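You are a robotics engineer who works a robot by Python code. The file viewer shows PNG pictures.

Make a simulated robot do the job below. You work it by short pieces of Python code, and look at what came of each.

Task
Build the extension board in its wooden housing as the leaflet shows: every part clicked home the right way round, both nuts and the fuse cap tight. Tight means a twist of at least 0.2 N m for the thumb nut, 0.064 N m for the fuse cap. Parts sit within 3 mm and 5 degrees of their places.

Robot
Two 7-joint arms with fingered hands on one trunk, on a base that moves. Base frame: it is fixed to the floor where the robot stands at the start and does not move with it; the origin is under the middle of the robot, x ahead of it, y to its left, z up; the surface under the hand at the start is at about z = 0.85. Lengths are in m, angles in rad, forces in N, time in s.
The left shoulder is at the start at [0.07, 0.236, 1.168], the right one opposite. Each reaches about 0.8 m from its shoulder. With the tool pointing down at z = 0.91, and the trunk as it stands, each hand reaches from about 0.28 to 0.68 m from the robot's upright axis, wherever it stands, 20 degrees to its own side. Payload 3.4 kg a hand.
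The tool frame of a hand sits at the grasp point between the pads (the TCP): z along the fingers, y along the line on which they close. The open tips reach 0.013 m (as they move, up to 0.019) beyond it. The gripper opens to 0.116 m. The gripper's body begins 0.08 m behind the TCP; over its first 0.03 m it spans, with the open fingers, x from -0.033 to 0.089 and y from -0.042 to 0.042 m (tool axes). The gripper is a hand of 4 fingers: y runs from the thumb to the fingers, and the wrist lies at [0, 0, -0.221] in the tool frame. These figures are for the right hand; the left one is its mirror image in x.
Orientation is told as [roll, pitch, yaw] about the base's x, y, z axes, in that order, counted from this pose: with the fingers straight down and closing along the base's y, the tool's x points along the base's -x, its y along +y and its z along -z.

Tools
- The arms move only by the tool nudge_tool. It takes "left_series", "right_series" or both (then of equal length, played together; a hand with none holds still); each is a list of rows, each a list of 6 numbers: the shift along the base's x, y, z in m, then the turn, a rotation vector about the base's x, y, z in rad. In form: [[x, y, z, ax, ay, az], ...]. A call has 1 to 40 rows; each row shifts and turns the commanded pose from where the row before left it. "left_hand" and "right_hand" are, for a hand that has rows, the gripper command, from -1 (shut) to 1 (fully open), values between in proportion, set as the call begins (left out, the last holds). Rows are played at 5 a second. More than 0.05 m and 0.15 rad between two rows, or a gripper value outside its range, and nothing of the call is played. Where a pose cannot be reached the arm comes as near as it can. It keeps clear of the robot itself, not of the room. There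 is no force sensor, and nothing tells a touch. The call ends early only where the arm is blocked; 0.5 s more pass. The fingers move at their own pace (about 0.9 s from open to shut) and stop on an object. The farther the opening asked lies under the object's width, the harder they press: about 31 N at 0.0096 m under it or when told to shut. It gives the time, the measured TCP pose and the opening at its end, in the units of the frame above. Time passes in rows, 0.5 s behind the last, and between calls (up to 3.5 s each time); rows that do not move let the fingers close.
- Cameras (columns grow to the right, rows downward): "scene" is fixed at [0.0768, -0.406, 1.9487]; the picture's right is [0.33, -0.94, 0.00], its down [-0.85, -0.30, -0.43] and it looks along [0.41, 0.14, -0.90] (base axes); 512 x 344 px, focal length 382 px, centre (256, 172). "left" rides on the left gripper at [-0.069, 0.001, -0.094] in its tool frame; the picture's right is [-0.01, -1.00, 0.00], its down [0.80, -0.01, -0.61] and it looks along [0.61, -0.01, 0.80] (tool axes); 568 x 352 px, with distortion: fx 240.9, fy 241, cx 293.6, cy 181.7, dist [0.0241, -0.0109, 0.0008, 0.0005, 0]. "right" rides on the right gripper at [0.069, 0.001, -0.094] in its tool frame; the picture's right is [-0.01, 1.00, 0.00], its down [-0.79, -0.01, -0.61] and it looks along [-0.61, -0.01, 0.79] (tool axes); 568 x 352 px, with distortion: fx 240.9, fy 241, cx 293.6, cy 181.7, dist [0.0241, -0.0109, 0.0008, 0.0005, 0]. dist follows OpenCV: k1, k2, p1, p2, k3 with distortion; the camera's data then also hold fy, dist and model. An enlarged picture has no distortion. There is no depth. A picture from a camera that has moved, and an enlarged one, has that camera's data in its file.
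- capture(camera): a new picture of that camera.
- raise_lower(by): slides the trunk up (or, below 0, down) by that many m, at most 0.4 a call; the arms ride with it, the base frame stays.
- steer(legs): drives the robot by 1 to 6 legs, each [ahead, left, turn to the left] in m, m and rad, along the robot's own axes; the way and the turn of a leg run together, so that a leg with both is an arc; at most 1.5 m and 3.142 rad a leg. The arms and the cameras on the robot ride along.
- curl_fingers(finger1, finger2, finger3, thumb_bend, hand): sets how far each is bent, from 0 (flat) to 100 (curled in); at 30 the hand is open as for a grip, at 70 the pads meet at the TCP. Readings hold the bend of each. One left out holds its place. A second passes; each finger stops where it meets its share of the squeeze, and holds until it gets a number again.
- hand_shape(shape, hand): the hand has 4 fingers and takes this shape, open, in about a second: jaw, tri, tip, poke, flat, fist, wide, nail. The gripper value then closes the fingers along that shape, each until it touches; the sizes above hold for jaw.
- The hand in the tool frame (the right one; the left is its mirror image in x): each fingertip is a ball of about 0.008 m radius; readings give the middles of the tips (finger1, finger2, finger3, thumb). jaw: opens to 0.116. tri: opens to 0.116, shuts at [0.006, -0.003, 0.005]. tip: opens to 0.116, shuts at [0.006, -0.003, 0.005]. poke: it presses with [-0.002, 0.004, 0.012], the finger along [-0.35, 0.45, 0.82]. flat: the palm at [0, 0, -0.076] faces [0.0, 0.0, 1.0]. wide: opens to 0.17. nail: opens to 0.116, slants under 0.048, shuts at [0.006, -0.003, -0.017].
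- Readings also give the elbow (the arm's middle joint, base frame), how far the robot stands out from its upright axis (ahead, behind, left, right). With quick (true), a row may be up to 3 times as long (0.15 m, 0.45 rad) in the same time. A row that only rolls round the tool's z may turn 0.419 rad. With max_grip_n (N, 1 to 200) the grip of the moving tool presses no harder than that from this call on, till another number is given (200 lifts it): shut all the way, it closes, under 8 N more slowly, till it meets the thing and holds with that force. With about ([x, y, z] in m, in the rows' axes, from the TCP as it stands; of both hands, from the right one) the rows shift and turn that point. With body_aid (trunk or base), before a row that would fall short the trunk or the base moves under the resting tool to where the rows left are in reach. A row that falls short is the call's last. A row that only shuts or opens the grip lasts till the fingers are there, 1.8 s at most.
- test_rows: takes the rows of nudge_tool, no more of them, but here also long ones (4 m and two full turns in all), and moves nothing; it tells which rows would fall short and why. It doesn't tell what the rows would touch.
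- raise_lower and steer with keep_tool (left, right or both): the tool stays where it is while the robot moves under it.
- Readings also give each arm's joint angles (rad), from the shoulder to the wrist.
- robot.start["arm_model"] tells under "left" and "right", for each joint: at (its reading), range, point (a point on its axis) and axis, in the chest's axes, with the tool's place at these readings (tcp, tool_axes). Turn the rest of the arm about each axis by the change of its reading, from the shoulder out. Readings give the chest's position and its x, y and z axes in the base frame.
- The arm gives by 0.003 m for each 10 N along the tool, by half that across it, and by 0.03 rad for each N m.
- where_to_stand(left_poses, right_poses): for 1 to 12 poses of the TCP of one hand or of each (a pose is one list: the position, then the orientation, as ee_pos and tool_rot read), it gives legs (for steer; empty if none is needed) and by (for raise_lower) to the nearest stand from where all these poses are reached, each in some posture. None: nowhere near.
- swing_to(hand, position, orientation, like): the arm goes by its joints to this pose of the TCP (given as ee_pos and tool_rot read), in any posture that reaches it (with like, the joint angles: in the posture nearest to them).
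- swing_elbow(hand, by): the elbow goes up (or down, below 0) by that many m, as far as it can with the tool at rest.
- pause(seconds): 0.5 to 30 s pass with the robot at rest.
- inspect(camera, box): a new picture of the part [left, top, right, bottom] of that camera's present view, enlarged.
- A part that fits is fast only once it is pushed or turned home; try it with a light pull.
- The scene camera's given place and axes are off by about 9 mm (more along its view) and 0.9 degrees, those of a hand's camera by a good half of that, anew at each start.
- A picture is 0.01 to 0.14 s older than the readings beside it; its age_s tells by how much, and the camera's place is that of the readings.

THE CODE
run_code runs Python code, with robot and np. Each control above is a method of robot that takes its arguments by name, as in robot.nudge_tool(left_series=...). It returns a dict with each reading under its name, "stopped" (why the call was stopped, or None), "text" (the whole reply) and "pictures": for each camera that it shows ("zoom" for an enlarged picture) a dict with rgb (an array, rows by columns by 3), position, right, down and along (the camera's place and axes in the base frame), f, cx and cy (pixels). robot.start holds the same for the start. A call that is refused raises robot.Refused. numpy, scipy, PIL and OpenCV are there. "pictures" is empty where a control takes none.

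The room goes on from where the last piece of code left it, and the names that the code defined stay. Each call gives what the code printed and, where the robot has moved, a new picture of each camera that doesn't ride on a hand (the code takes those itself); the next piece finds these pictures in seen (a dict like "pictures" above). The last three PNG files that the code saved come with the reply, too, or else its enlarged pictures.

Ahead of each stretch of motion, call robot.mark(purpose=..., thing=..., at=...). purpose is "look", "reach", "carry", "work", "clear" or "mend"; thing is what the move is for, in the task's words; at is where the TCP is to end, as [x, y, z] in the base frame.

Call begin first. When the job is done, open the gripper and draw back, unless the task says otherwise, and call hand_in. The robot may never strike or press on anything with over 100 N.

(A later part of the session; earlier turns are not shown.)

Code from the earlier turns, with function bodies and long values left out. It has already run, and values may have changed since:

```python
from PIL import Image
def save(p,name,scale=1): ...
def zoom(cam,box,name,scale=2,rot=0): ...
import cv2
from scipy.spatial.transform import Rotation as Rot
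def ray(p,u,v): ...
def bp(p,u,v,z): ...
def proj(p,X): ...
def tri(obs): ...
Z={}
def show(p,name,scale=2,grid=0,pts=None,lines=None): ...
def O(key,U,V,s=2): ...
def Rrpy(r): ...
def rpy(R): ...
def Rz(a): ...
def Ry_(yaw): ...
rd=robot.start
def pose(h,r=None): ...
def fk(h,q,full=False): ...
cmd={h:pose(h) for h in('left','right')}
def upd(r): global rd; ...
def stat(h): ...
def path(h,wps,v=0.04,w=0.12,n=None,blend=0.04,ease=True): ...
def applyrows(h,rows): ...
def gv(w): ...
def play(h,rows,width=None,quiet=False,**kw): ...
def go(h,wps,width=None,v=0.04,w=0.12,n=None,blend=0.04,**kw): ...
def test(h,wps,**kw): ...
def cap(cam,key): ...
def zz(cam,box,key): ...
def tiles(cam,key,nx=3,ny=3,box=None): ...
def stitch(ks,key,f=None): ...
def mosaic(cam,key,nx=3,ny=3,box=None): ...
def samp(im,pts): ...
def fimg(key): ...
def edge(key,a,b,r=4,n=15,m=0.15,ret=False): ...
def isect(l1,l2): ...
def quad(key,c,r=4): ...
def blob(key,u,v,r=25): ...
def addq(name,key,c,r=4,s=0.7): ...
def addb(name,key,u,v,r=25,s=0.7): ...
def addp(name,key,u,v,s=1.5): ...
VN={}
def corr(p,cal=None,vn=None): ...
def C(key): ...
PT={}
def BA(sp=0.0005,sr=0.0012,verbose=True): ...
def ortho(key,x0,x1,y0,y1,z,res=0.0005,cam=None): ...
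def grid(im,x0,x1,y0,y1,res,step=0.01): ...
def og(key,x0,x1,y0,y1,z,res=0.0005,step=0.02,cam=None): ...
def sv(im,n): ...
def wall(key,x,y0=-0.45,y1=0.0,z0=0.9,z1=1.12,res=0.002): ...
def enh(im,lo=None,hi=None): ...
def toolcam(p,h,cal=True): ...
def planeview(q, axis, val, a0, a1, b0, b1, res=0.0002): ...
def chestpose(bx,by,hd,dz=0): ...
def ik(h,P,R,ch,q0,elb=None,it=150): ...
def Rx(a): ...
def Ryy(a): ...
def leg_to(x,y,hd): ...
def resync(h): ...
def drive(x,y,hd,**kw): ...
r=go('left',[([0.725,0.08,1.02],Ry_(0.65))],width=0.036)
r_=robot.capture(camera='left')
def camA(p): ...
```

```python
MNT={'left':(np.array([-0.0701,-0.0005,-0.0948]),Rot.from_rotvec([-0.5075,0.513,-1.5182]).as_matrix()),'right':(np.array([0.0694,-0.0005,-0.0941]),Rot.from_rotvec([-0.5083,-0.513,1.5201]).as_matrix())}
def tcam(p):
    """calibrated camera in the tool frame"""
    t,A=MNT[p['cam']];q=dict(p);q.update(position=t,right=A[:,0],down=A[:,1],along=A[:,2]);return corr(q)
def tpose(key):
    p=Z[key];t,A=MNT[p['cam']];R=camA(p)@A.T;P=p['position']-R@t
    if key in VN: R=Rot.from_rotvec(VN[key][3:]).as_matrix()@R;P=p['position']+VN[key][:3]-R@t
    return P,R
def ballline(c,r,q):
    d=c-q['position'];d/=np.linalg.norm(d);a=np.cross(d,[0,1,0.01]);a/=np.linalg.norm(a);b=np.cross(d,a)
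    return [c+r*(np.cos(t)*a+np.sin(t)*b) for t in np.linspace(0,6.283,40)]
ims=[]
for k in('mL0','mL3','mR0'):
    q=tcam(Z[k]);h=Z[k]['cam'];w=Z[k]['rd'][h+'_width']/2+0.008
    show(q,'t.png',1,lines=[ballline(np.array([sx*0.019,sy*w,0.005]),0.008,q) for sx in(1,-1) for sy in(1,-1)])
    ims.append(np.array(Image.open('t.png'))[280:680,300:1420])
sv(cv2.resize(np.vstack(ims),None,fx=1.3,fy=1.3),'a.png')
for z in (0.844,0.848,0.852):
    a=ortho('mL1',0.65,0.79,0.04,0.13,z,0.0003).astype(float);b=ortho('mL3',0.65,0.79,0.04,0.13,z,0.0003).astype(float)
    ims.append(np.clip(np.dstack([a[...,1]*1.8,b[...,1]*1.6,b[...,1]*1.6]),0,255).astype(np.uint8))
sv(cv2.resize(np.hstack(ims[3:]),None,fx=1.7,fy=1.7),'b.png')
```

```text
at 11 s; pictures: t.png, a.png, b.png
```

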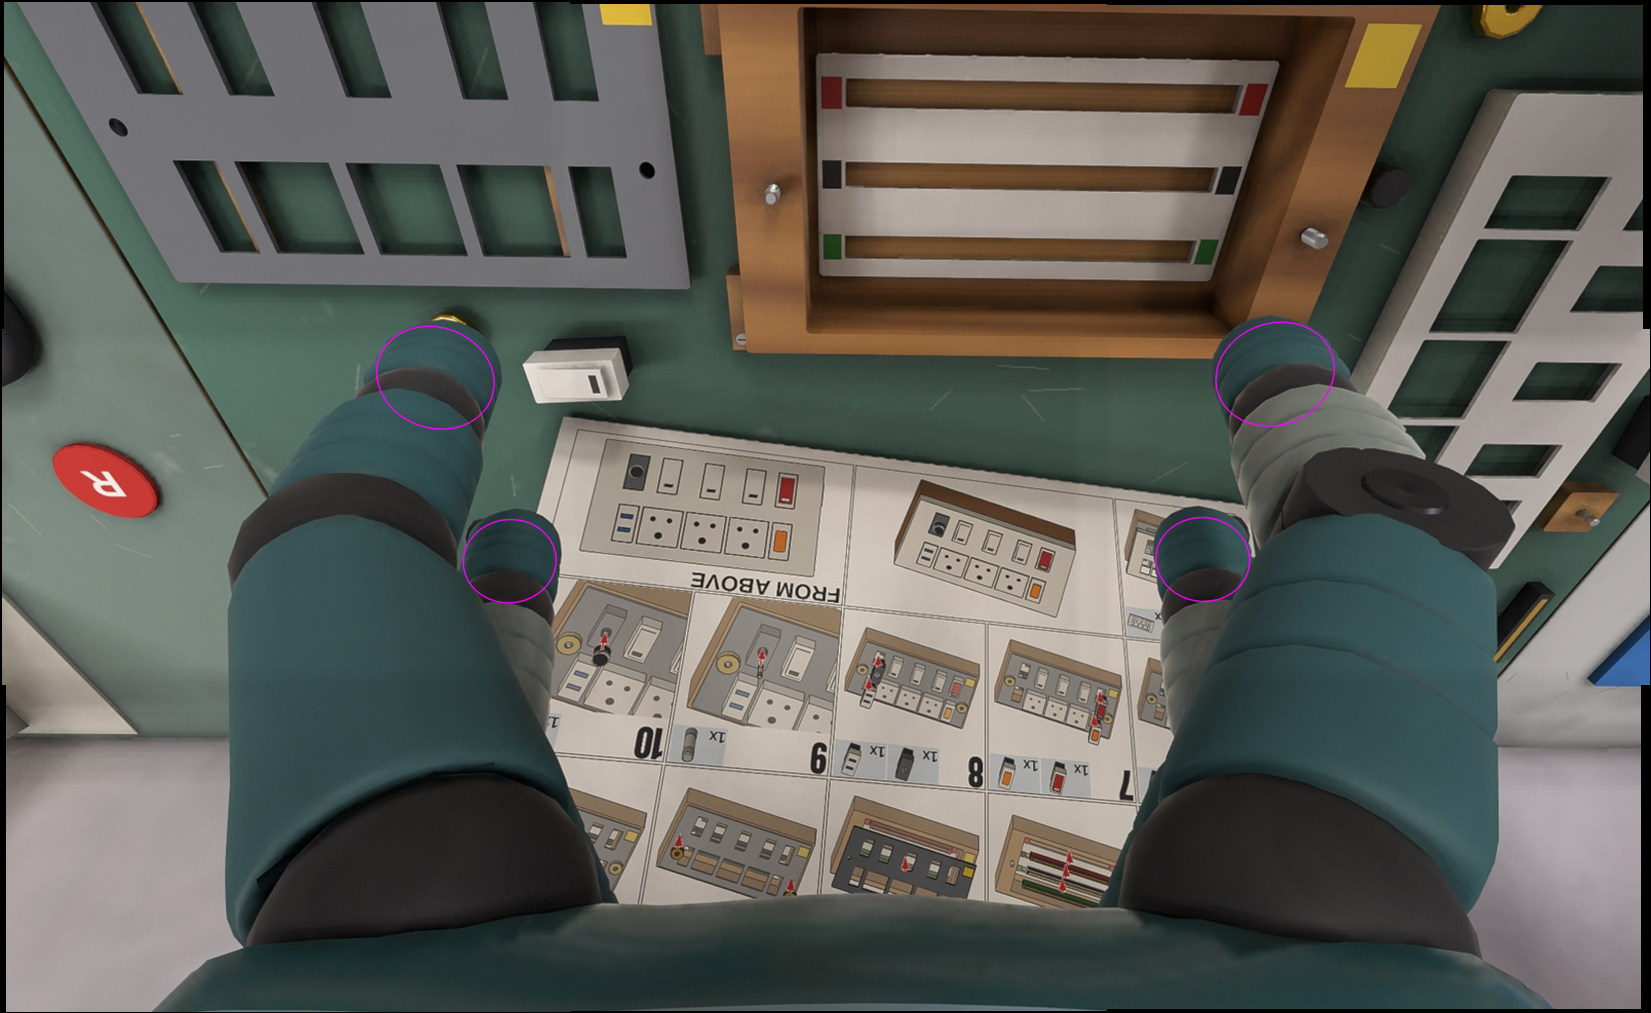

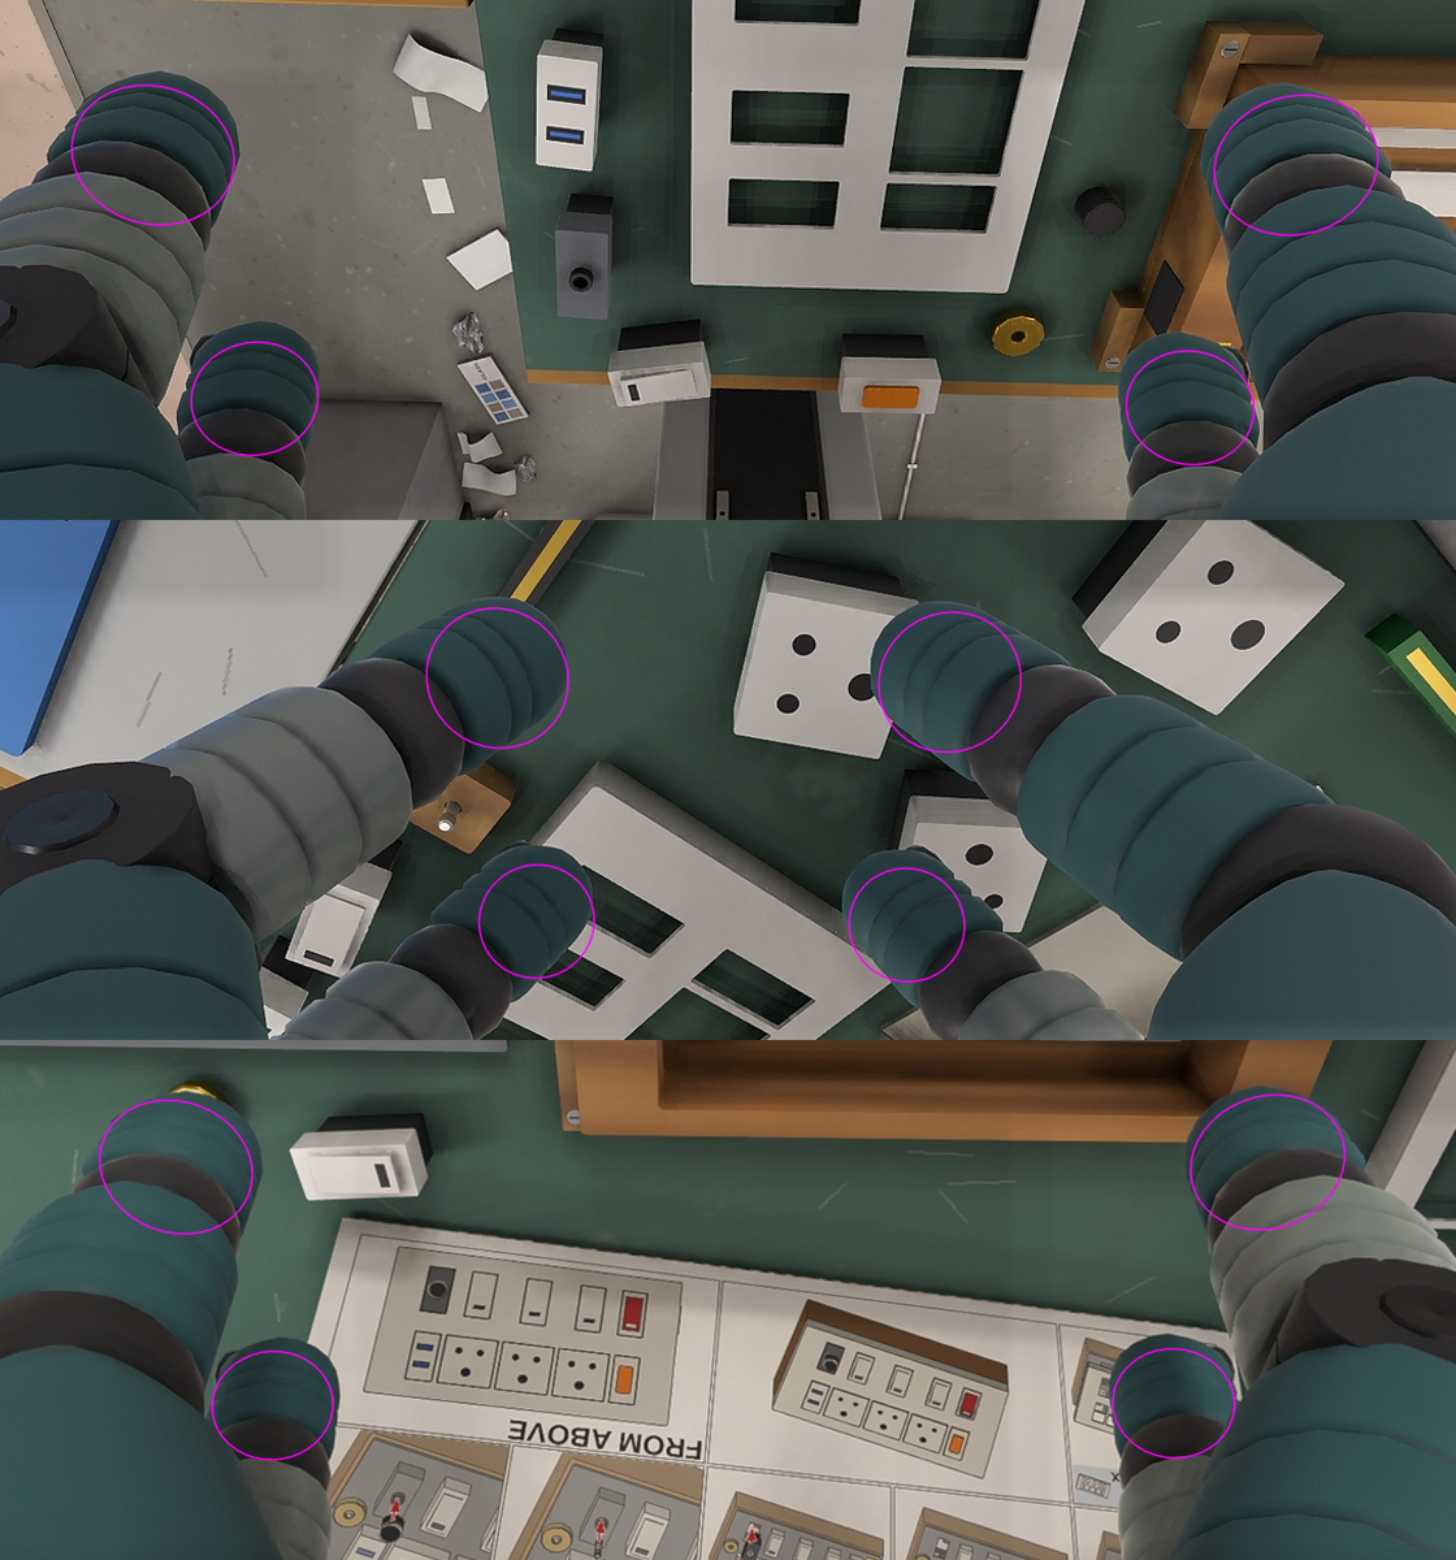

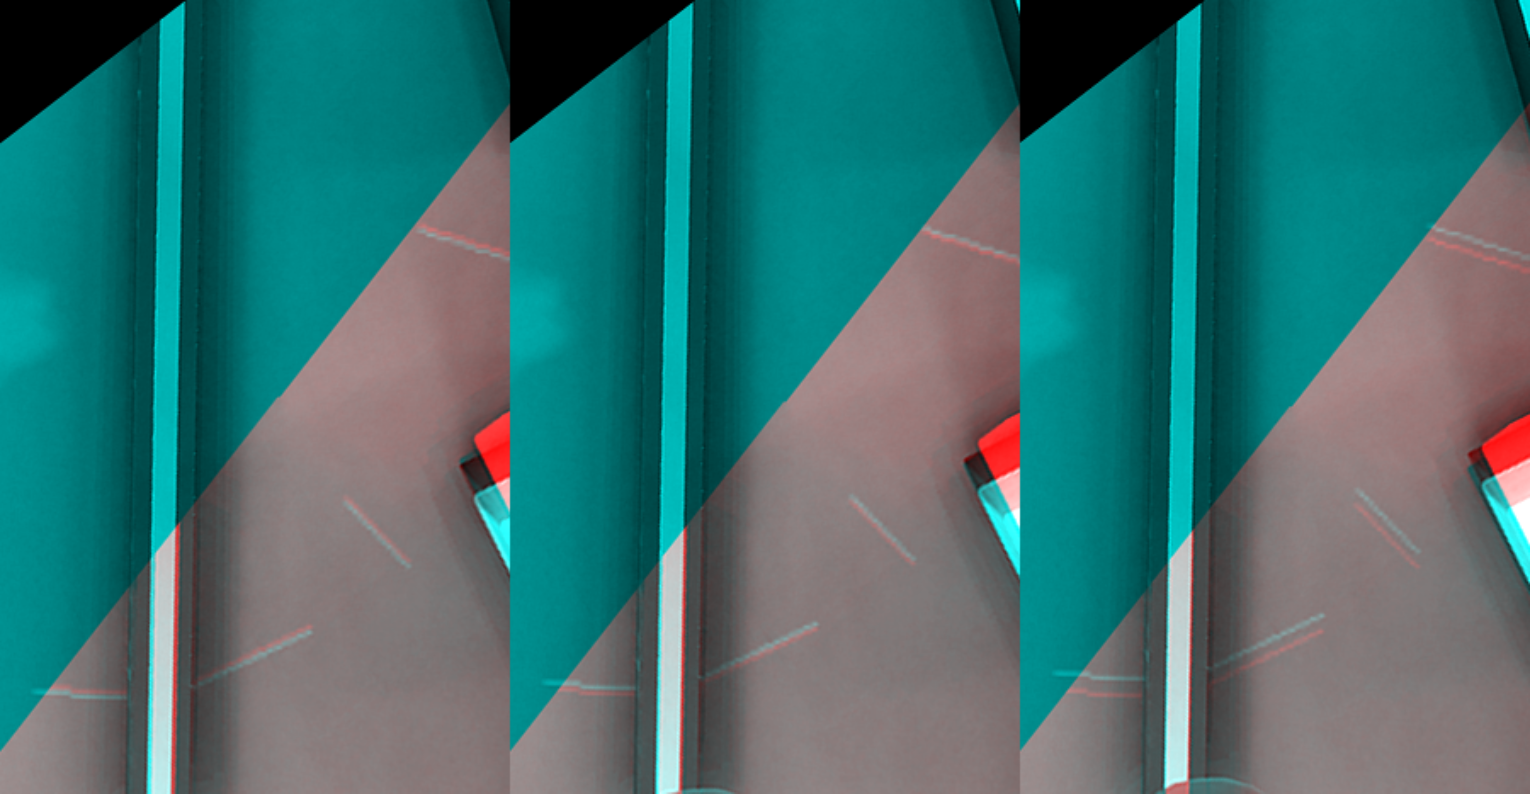

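```python
TZ=0.8467
def strip(key,a,b,z,half=0.002,r=5,cam=None,m=0.1):
    """centre line of a bright strip between 3D xy points a,b at height z"""
    q=cam or C(key);a=np.r_[a[:2],z];b=np.r_[b[:2],z];d=(b-a)/np.linalg.norm(b-a);n=np.array([-d[1],d[0],0]);E=[]
    for s in(1,-1):
        A,B=proj(q,[a+s*half*n,b+s*half*n]);A,B=edge(key,A,B,r,m=m);E.append([bp(q,*A,z),bp(q,*B,z)])
    E=np.array(E);c=E.mean(0);dd=c[1]-c[0]
    return c,np.arctan2(dd[1],dd[0]),(E[0]-E[1])@n
print(strip('mL3',(0.66,0.1017),(0.78,0.1),0.860,r=8))
def here(h):
    p=robot.capture(camera=h)['pictures'][h];p['cam']=h;Z['_']=p;VN.pop('_',None);P,R=tpose('_');P2,R2=pose(h)
    return (2*P+P2)/3,Rot.from_rotvec(Rot.from_matrix(R2@R.T).as_rotvec()/3).as_matrix()@R
def sync(h):
    cmd[h]=here(h);return cmd[h]
sync('left');print(cmd['left'][0],rpy(cmd['left'][1]))
r=go('left',[([0.7275,0.1005,0.93],Ry_(-0.016)),([0.7275,0.1005,0.885],None)],width=0.032,v=0.035)
print(here('left')[0])
zz('left',[150,30,440,260],'L4');show(Z['L4'],'a.png',2)
```

```text
(array([[0.66  , 0.1031, 0.86  ],
       [0.7798, 0.101 , 0.86  ]]), np.float64(-0.017026836103116824), array([0.004, 0.004]))
[0.7233 0.0781 1.0236] [-0.0005  0.0045  0.6511]
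left pos [0.7313 0.1017 0.8812] rot [ 0.002 -0.004 -0.015] err mm [ 3.8  1.2 -3.8] erot [ 0.002 -0.004  0.001] w 0.0317 q [1.456, 1.103, -1.621, 1.318, -1.588, 1.405, -0.888]
[0.731  0.1027 0.8812]
at 13 s; pictures: scene, a.png
```

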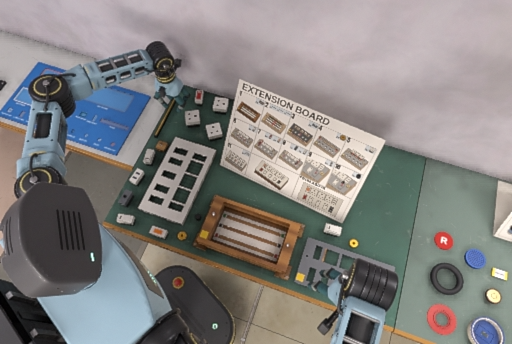

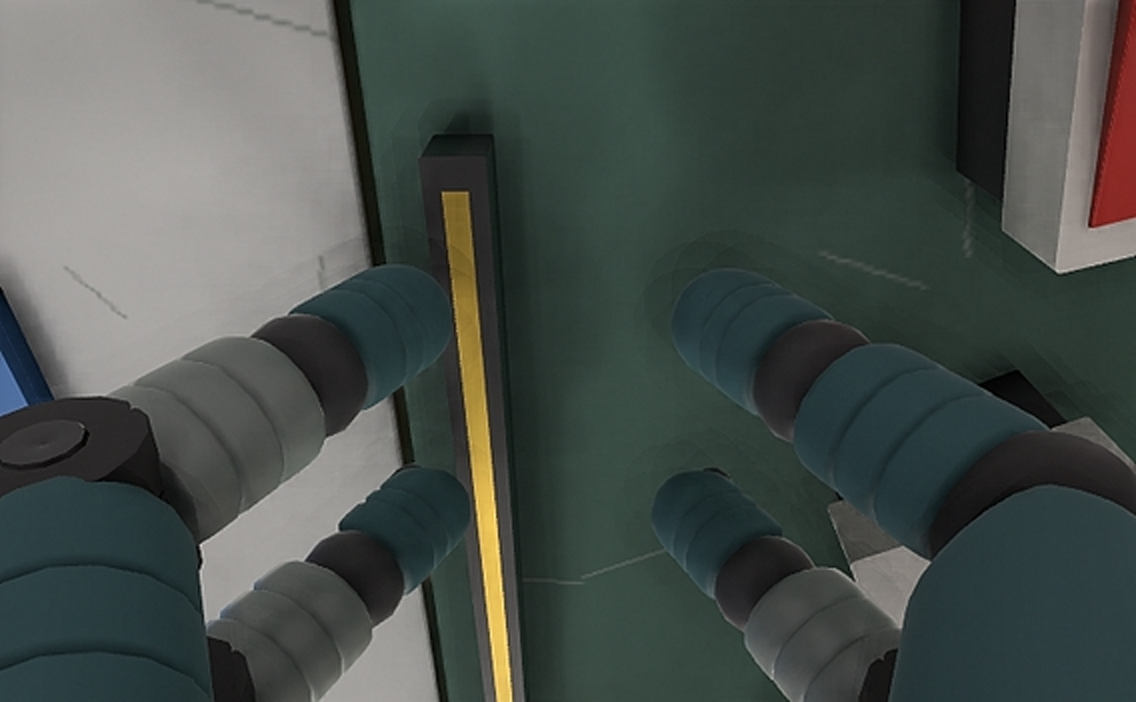

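```python
for u,v in[(455,192),(504,700)]: print(bp(C('L4'),u/2,v/2,0.86))
print(tpose('L4'), Z['L4']['position'])
mosaic('left','mL4');zz('scene',[120,60,240,150],'S4')
show(C('mL4'),'a.png',1,pts=list(PT.values()),lines=[[[0.6475,0.1033,0.86],[0.8075,0.1005,0.86]]]);show(C('S4'),'b.png',2,pts=list(PT.values()),lines=[[[0.6475,0.1033,0.86],[0.8075,0.1005,0.86]]])
```

```text
[0.7647 0.1193 0.86  ]
[0.6404 0.1192 0.86  ]
(array([0.7309, 0.1031, 0.8813]), array([[-0.9999,  0.0145,  0.0051],
       [ 0.0145,  0.9999,  0.0044],
       [-0.005 ,  0.0045, -1.    ]])) [0.8005 0.1012 0.9764]
at 13 s; pictures: a.png, b.png
```

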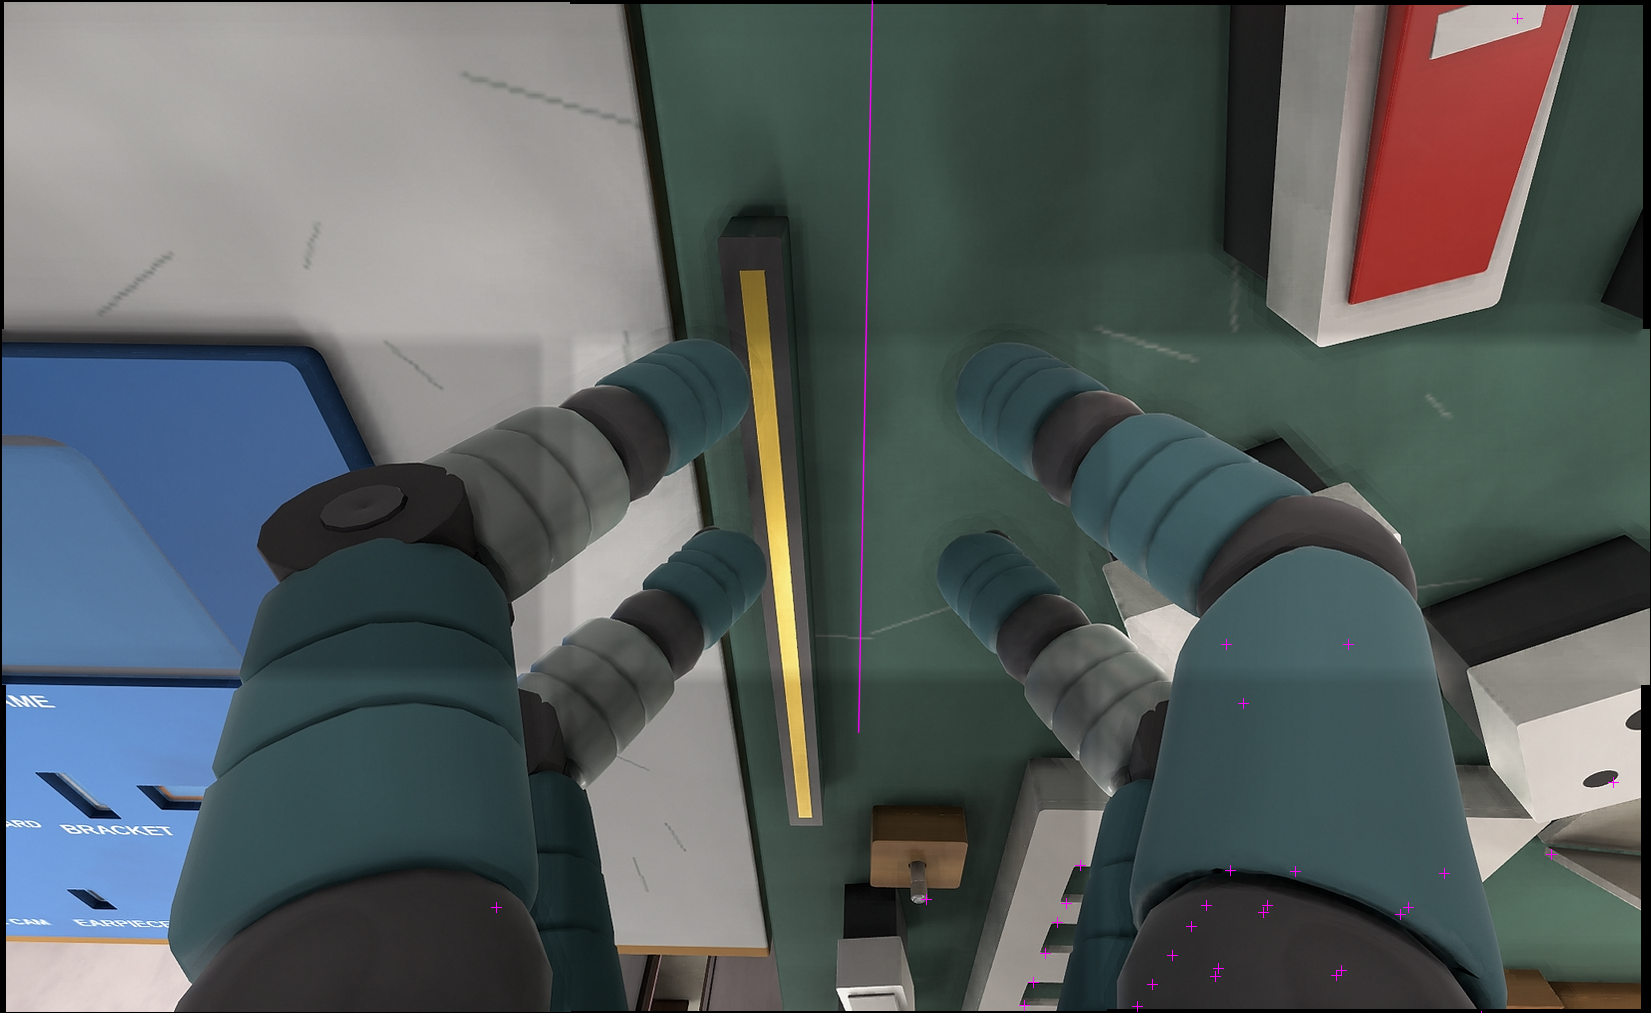

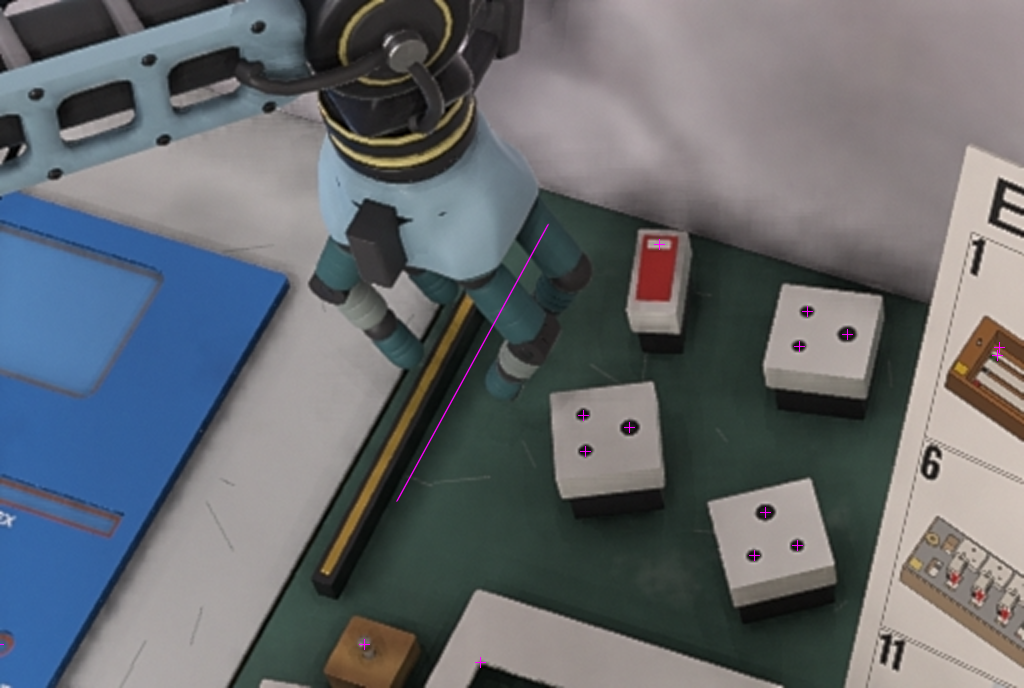

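```python
c,a,w=strip('mL4',(0.61,0.1192),(0.76,0.1193),0.860,r=5);print(c,a,w, bp(C('mL4'),805,817,0.86),bp(C('mL4'),752,270,0.86))
sync('left')
robot.mark(purpose='reach',thing='black bar',at=[0.685,0.119,0.8625])
r=go('left',[([0.685,c[:,1].mean(),0.882],Ry_(a)),([0.685,c[:,1].mean(),0.8635],None)],v=0.02,blend=0.015)
print(here('left')[0])
zz('left',[150,30,440,300],'L5');show(Z['L5'],'a.png',2)
q=tcam(Z['L5']);print(strip('L5',(-0.06,0),(0.06,0),0.003,r=6,cam=q))
```

```text
[[0.61   0.1191 0.86  ]
 [0.76   0.1194 0.86  ]] 0.0017669807751443845 [0.0039 0.0039] [0.6071 0.1191 0.86  ] [0.7648 0.1193 0.86  ]
left pos [0.6835 0.1184 0.866 ] rot [-0.008  0.004  0.001] err mm [-1.5 -0.9  2.5] erot [-0.008  0.004 -0.001] w 0.0317 q [1.408, 1.276, -1.628, 1.58, -1.613, 1.351, -0.782]
[0.684  0.1191 0.8668]
(array([[-0.06  , -0.0002,  0.003 ],
       [ 0.06  , -0.0002,  0.003 ]]), np.float64(0.00020859605175706241), array([0.0039, 0.0038]))
at 15 s; pictures: scene, a.png
```

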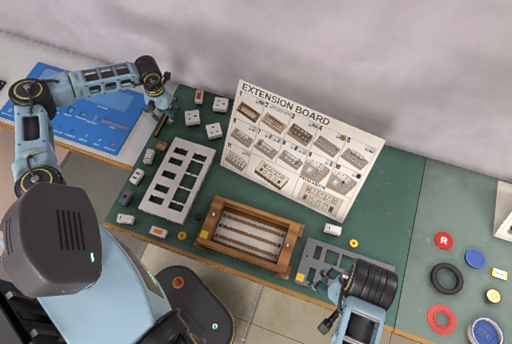

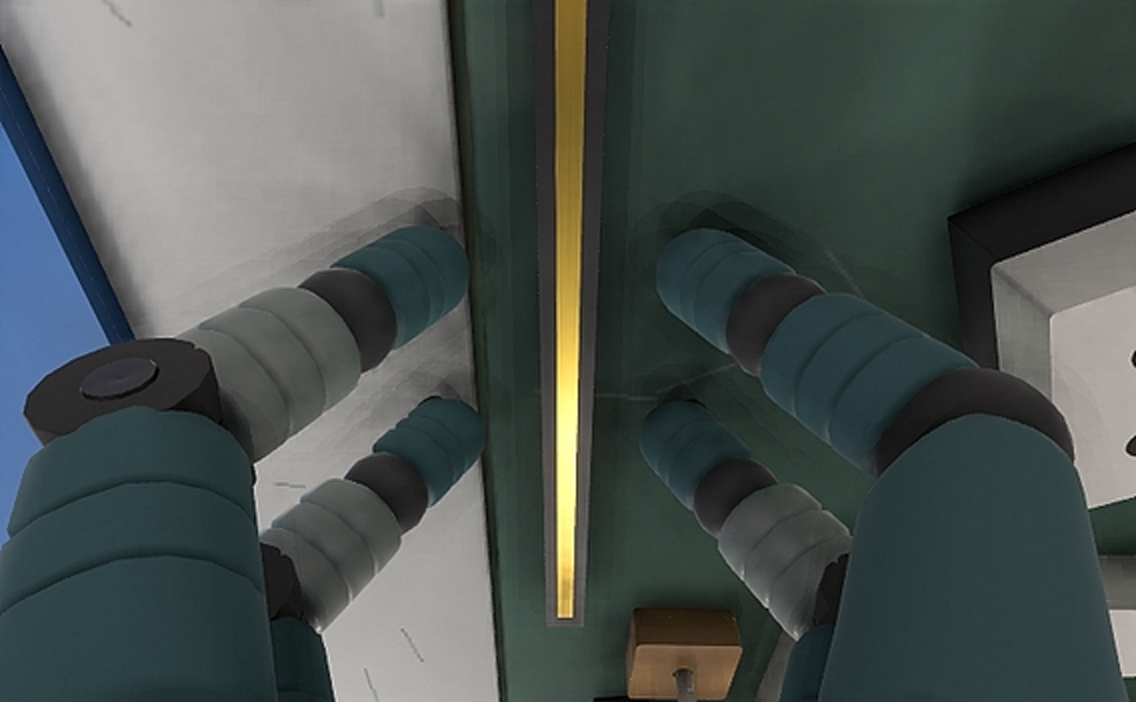

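```python
def dn(h,d,n=1,**kw): return play(h,[[d[0]/n,d[1]/n,d[2]/n]+[x/n for x in (list(d[3:]) or [0,0,0])]]*n,**kw)
def grip(h,width=0.0,n=1,**kw): return play(h,[[0.]*6]*n,width=width,**kw)
sync('left')
dn('left',[0,0,-0.005,0.004,-0.002,0],1)
print(here('left')[0])
grip('left',0.0,max_grip_n=25)
print(rd['left_fingertips'],rd['left_bend'])
zz('left',[150,0,440,300],'L6');show(Z['L6'],'a.png',2)
```

```text
left pos [0.6845 0.1166 0.8629] rot [ 0.001 -0.002  0.003] err mm [ 0.5 -2.5  1.1] erot [ 0.006 -0.003  0.003] w 0.032 q [1.403, 1.264, -1.632, 1.569, -1.623, 1.351, -0.777]
[0.6834 0.1185 0.8639]
left pos [0.684  0.1186 0.8644] rot [ 0.005 -0.001  0.002] err mm [-0.  -0.5  2.6] erot [ 0.01  -0.002  0.002] w 0.0136 q [1.405, 1.265, -1.63, 1.569, -1.625, 1.354, -0.778]
[[-0.0192, 0.0153, 0.005], [0.0196, 0.0193, 0.0053], [0.0194, -0.0154, 0.0046], [-0.0189, -0.0131, 0.0054]] [65.0, 62.0, 65.0, 66.0]
at 17 s; pictures: scene, a.png
```

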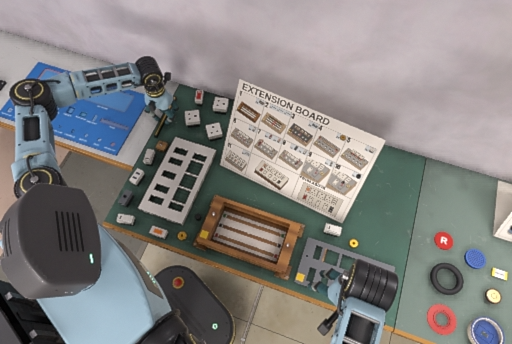

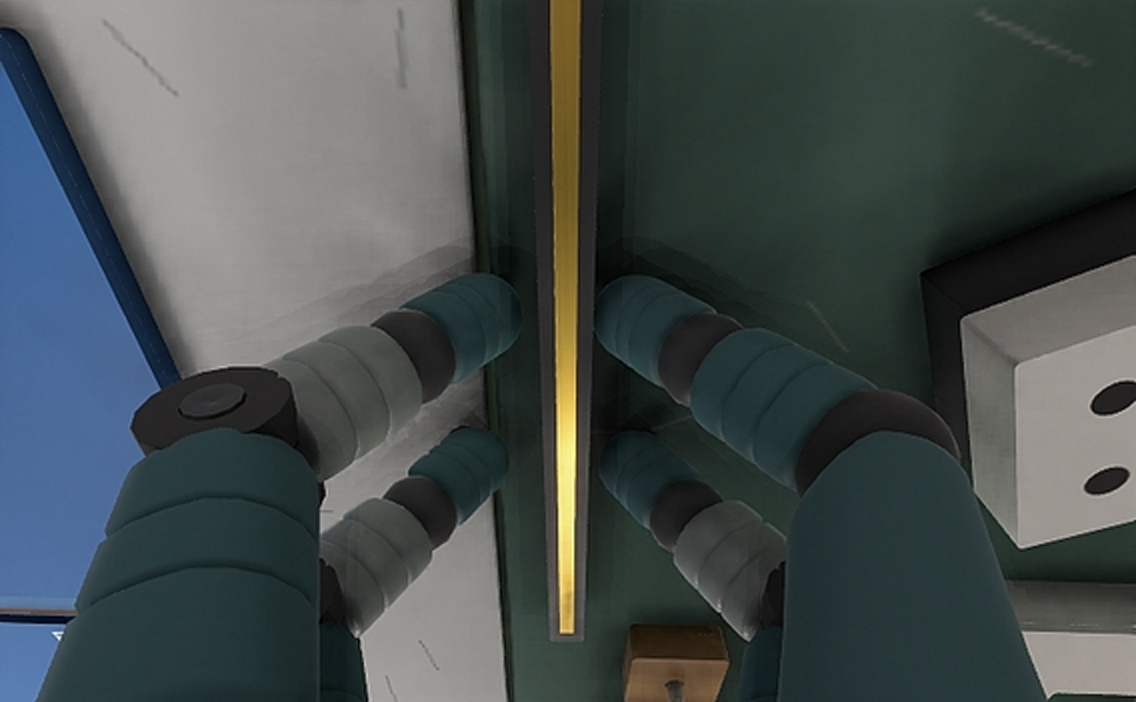

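```python
zz('left',[225,95,365,235],'L7');show(Z['L7'],'a.png',2)
zz('scene',[135,85,195,135],'S7');show(Z['S7'],'b.png',2.5)
print(here('left'))
```

```text
(array([0.6841, 0.1199, 0.8641]), array([[-1.    , -0.001 , -0.0006],
       [-0.001 ,  1.    ,  0.0057],
       [ 0.0006,  0.0057, -1.    ]]))
at 17 s; pictures: a.png, b.png
```

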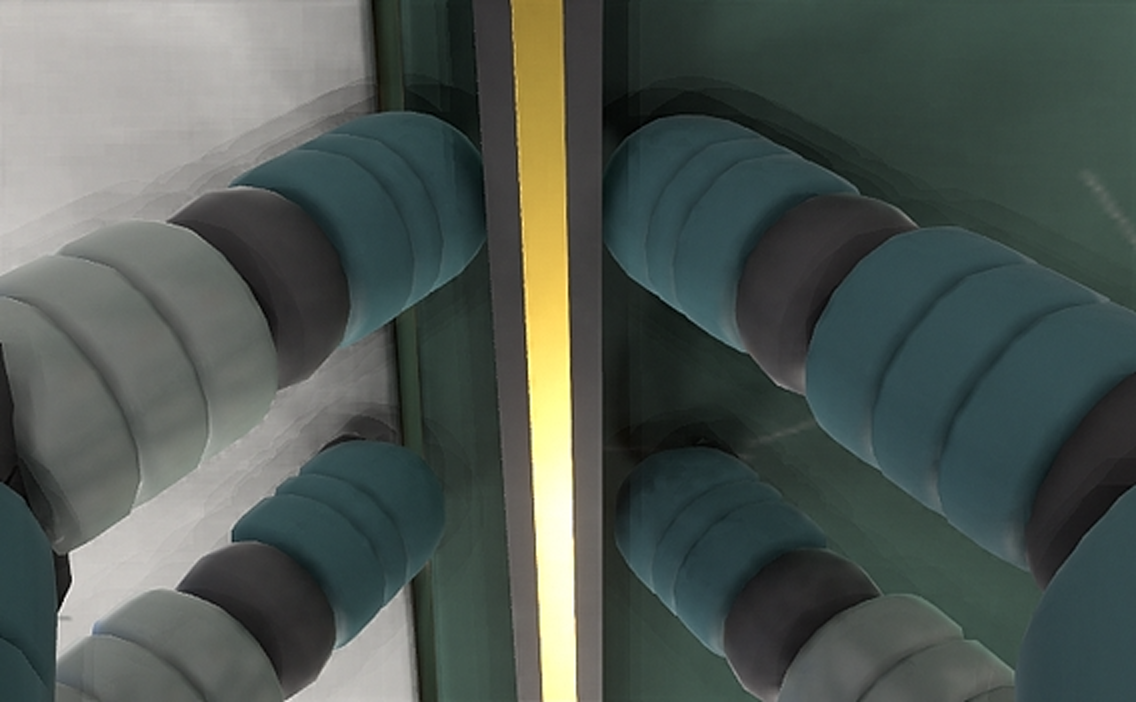

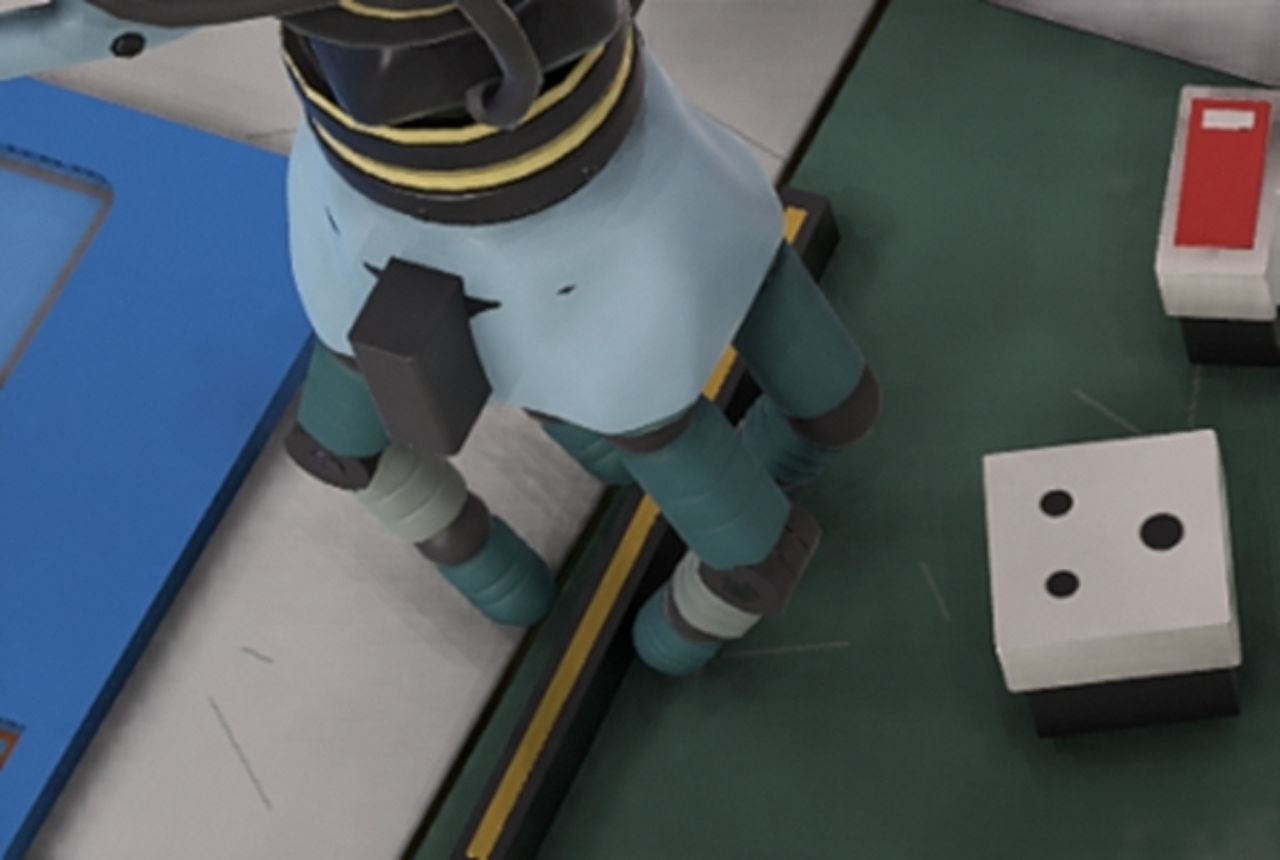

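```python
play('left',[[0,0,0.004,0,0,0]]+[[0.]*6]*3,width=0.0)
print(rd['left_fingertips'],rd['left_bend'])
zz('left',[150,0,440,300],'L8');show(Z['L8'],'a.png',2);print(here('left')[0])
```

```text
left pos [0.6842 0.1181 0.8642] rot [ 0.    -0.001  0.   ] err mm [ 0.2 -1.  -1.6] erot [ 0.005 -0.002 -0.   ] w 0.0071 q [1.405, 1.271, -1.628, 1.58, -1.625, 1.353, -0.773]
[[-0.0184, 0.0114, 0.0035], [0.0192, 0.0129, 0.0031], [0.0188, -0.0058, 0.0025], [-0.0195, -0.0087, 0.0036]] [68.0, 67.0, 71.0, 69.0]
[0.6836 0.1184 0.8646]
at 18 s; pictures: scene, a.png
```

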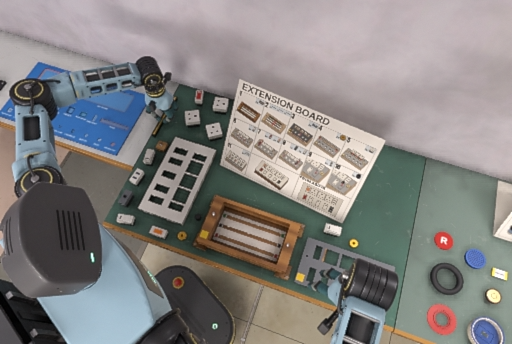

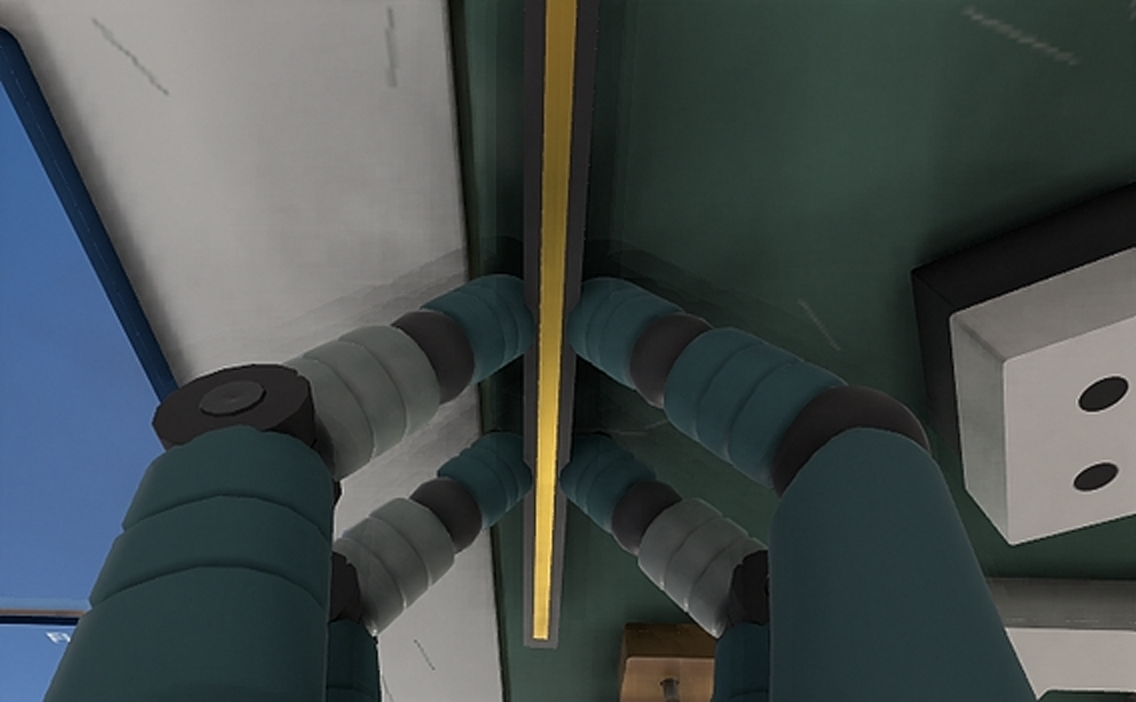

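```python
robot.mark(purpose='carry',thing='black bar',at=[0.382,-0.289,0.872])
play('left',[[0,0,0.004,0,0,0],[0,0,0.008,0,0,0],[0,0,0.012,0,0,0],[0,0,0.008,0,0,0]])
print(rd['left_fingertips'],rd['left_bend'])
mosaic('left','L9',1,3,(200,0,390,352));show(Z['L9'],'a.png',1);print(here('left')[0])
zz('scene',[130,75,200,145],'S9');show(Z['S9'],'b.png',2.5)
```

```text
left pos [0.6821 0.1154 0.8959] rot [ 0.    -0.001  0.001] err mm [-1.9 -3.7 -1.9] erot [ 0.005 -0.002  0.001] w 0.0071 q [1.45, 1.29, -1.592, 1.611, -1.611, 1.433, -0.766]
[[-0.0184, 0.0114, 0.0035], [0.0192, 0.0129, 0.0031], [0.0188, -0.0058, 0.0025], [-0.0195, -0.0087, 0.0036]] [68.0, 67.0, 71.0, 69.0]
[0.6825 0.1171 0.8953]
at 19 s; pictures: scene, a.png, b.png
```

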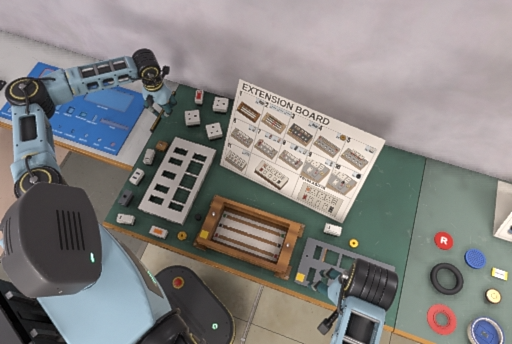

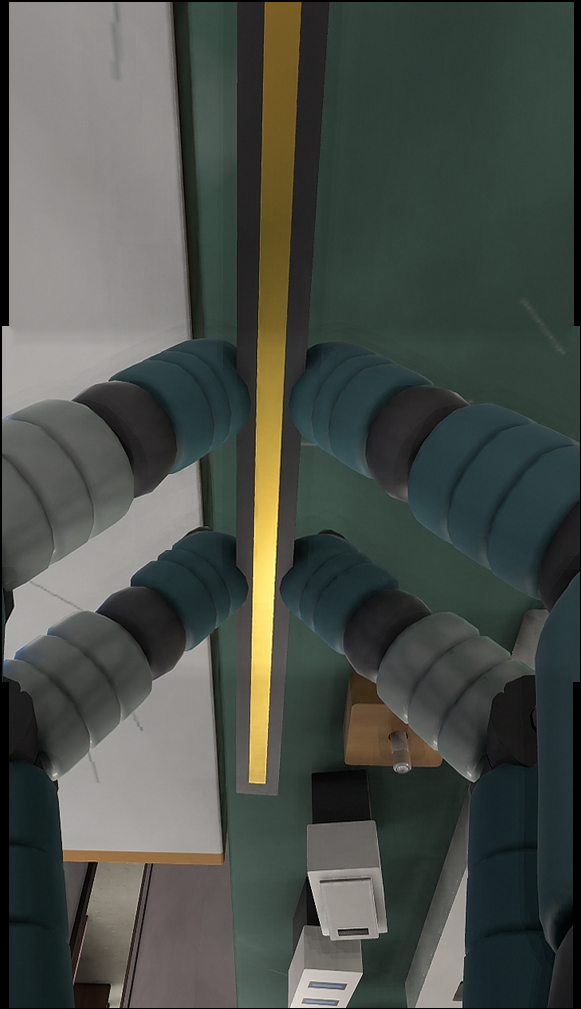

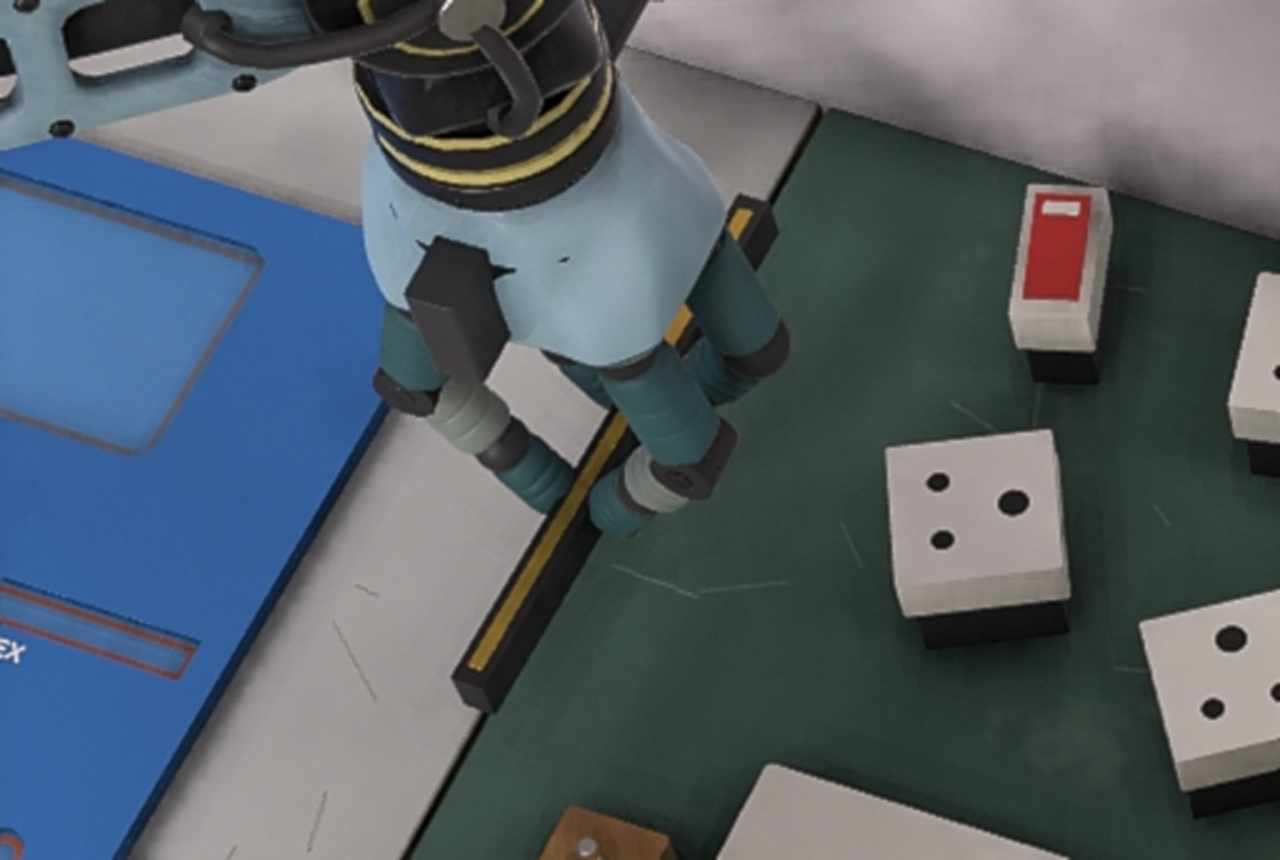

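```python
def plane_of(q,A,B):
    o,d1=ray(q,*A);_,d2=ray(q,*B);n=np.cross(d1,d2);return o,n/np.linalg.norm(n),d1,d2
q=tcam(Z['L9'])
eds={'sl':[(264,5),(249,780)],'sr':[(301,5),(266,780)],'ol':[(237,5),(237,330)],'or':[(329,5),(308,330)],'ol2':[(237,610),(237,790)],'or2':[(291,610),(279,790)]}
for z in(0.002,0.005,0.008):
    print(z,{k:[np.round(bp(q,*p,z)[:2]*1000,2).tolist() for p in edge('L9',*v,3)] for k,v in eds.items()})
for k,o in dict(se=[('L9',257,783),('S9',(478+.5)/2.5-.5,(667+.5)/2.5-.5)]).items():
    X,e=tri([(C(a),u,v) for a,u,v in o]);P,R=tpose('L9');print(X,e,R.T@(X-P))
for n,c in dict(grR=[(1235,113),(847,107),(847,78),(1245,85)],grK=[(1211,191),(846,186),(846,161),(1219,166)],grG=[(1190,263),(846,258),(846,235),(1197,240)]).items():
    cc=quad('mR0',c,3);print(n,np.array([bp(C('mR0'),*p,0.8563) for p in cc])[:,:2].ravel())
print('cavity',[bp(C('mR0'),*p,0.8918) for p in[(798,8),(1356,17),(808,331),(748,351)]])
sv(np.hstack([og('mR0',0.29,0.47,-0.44,-0.14,0.8563,0.0004),og('mS2',0.29,0.47,-0.44,-0.14,0.8563,0.0004)]),'a.png')
```

```text
0.002 {'sl': [[-67.01, 2.91], [77.13, 8.61]], 'sr': [[-67.03, -1.01], [77.05, 4.76]], 'ol': [[-66.99, 5.79], [-31.25, 7.22]], 'or': [[-67.05, -3.97], [-31.34, -2.59]], 'ol2': [[22.25, 9.45], [81.33, 11.74]], 'or2': [[22.08, -0.39], [81.11, 1.84]]}
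0.005 {'sl': [[-66.97, 3.01], [81.89, 8.9]], 'sr': [[-66.99, -1.03], [81.8, 4.93]], 'ol': [[-66.95, 5.99], [-30.04, 7.47]], 'or': [[-67.01, -4.09], [-30.13, -2.67]], 'ol2': [[25.21, 9.76], [86.23, 12.13]], 'or2': [[25.04, -0.4], [86.0, 1.91]]}
0.008 {'sl': [[-66.93, 3.12], [86.65, 9.2]], 'sr': [[-66.96, -1.05], [86.56, 5.09]], 'ol': [[-66.92, 6.19], [-28.83, 7.71]], 'or': [[-66.98, -4.21], [-28.92, -2.74]], 'ol2': [[28.17, 10.08], [91.12, 12.52]], 'or2': [[27.99, -0.4], [90.88, 1.98]]}
[0.6041 0.1235 0.892 ] [0.0012489532666595385, 0.0012489532666596253] [0.0787 0.0056 0.0028]
grR [ 0.3573 -0.2017  0.354  -0.3743  0.3433 -0.3741  0.3466 -0.2016]
grK [ 0.3892 -0.2048  0.3862 -0.3749  0.3754 -0.3747  0.3787 -0.2011]
grG [ 0.4213 -0.203   0.4182 -0.3755  0.4074 -0.3754  0.4107 -0.2028]
cavity [array([ 0.3187, -0.3907,  0.8918]), array([ 0.3225, -0.1856,  0.8918]), array([ 0.4413, -0.3927,  0.8918]), array([ 0.4512, -0.422 ,  0.8918])]
at 19 s; pictures: a.png
```

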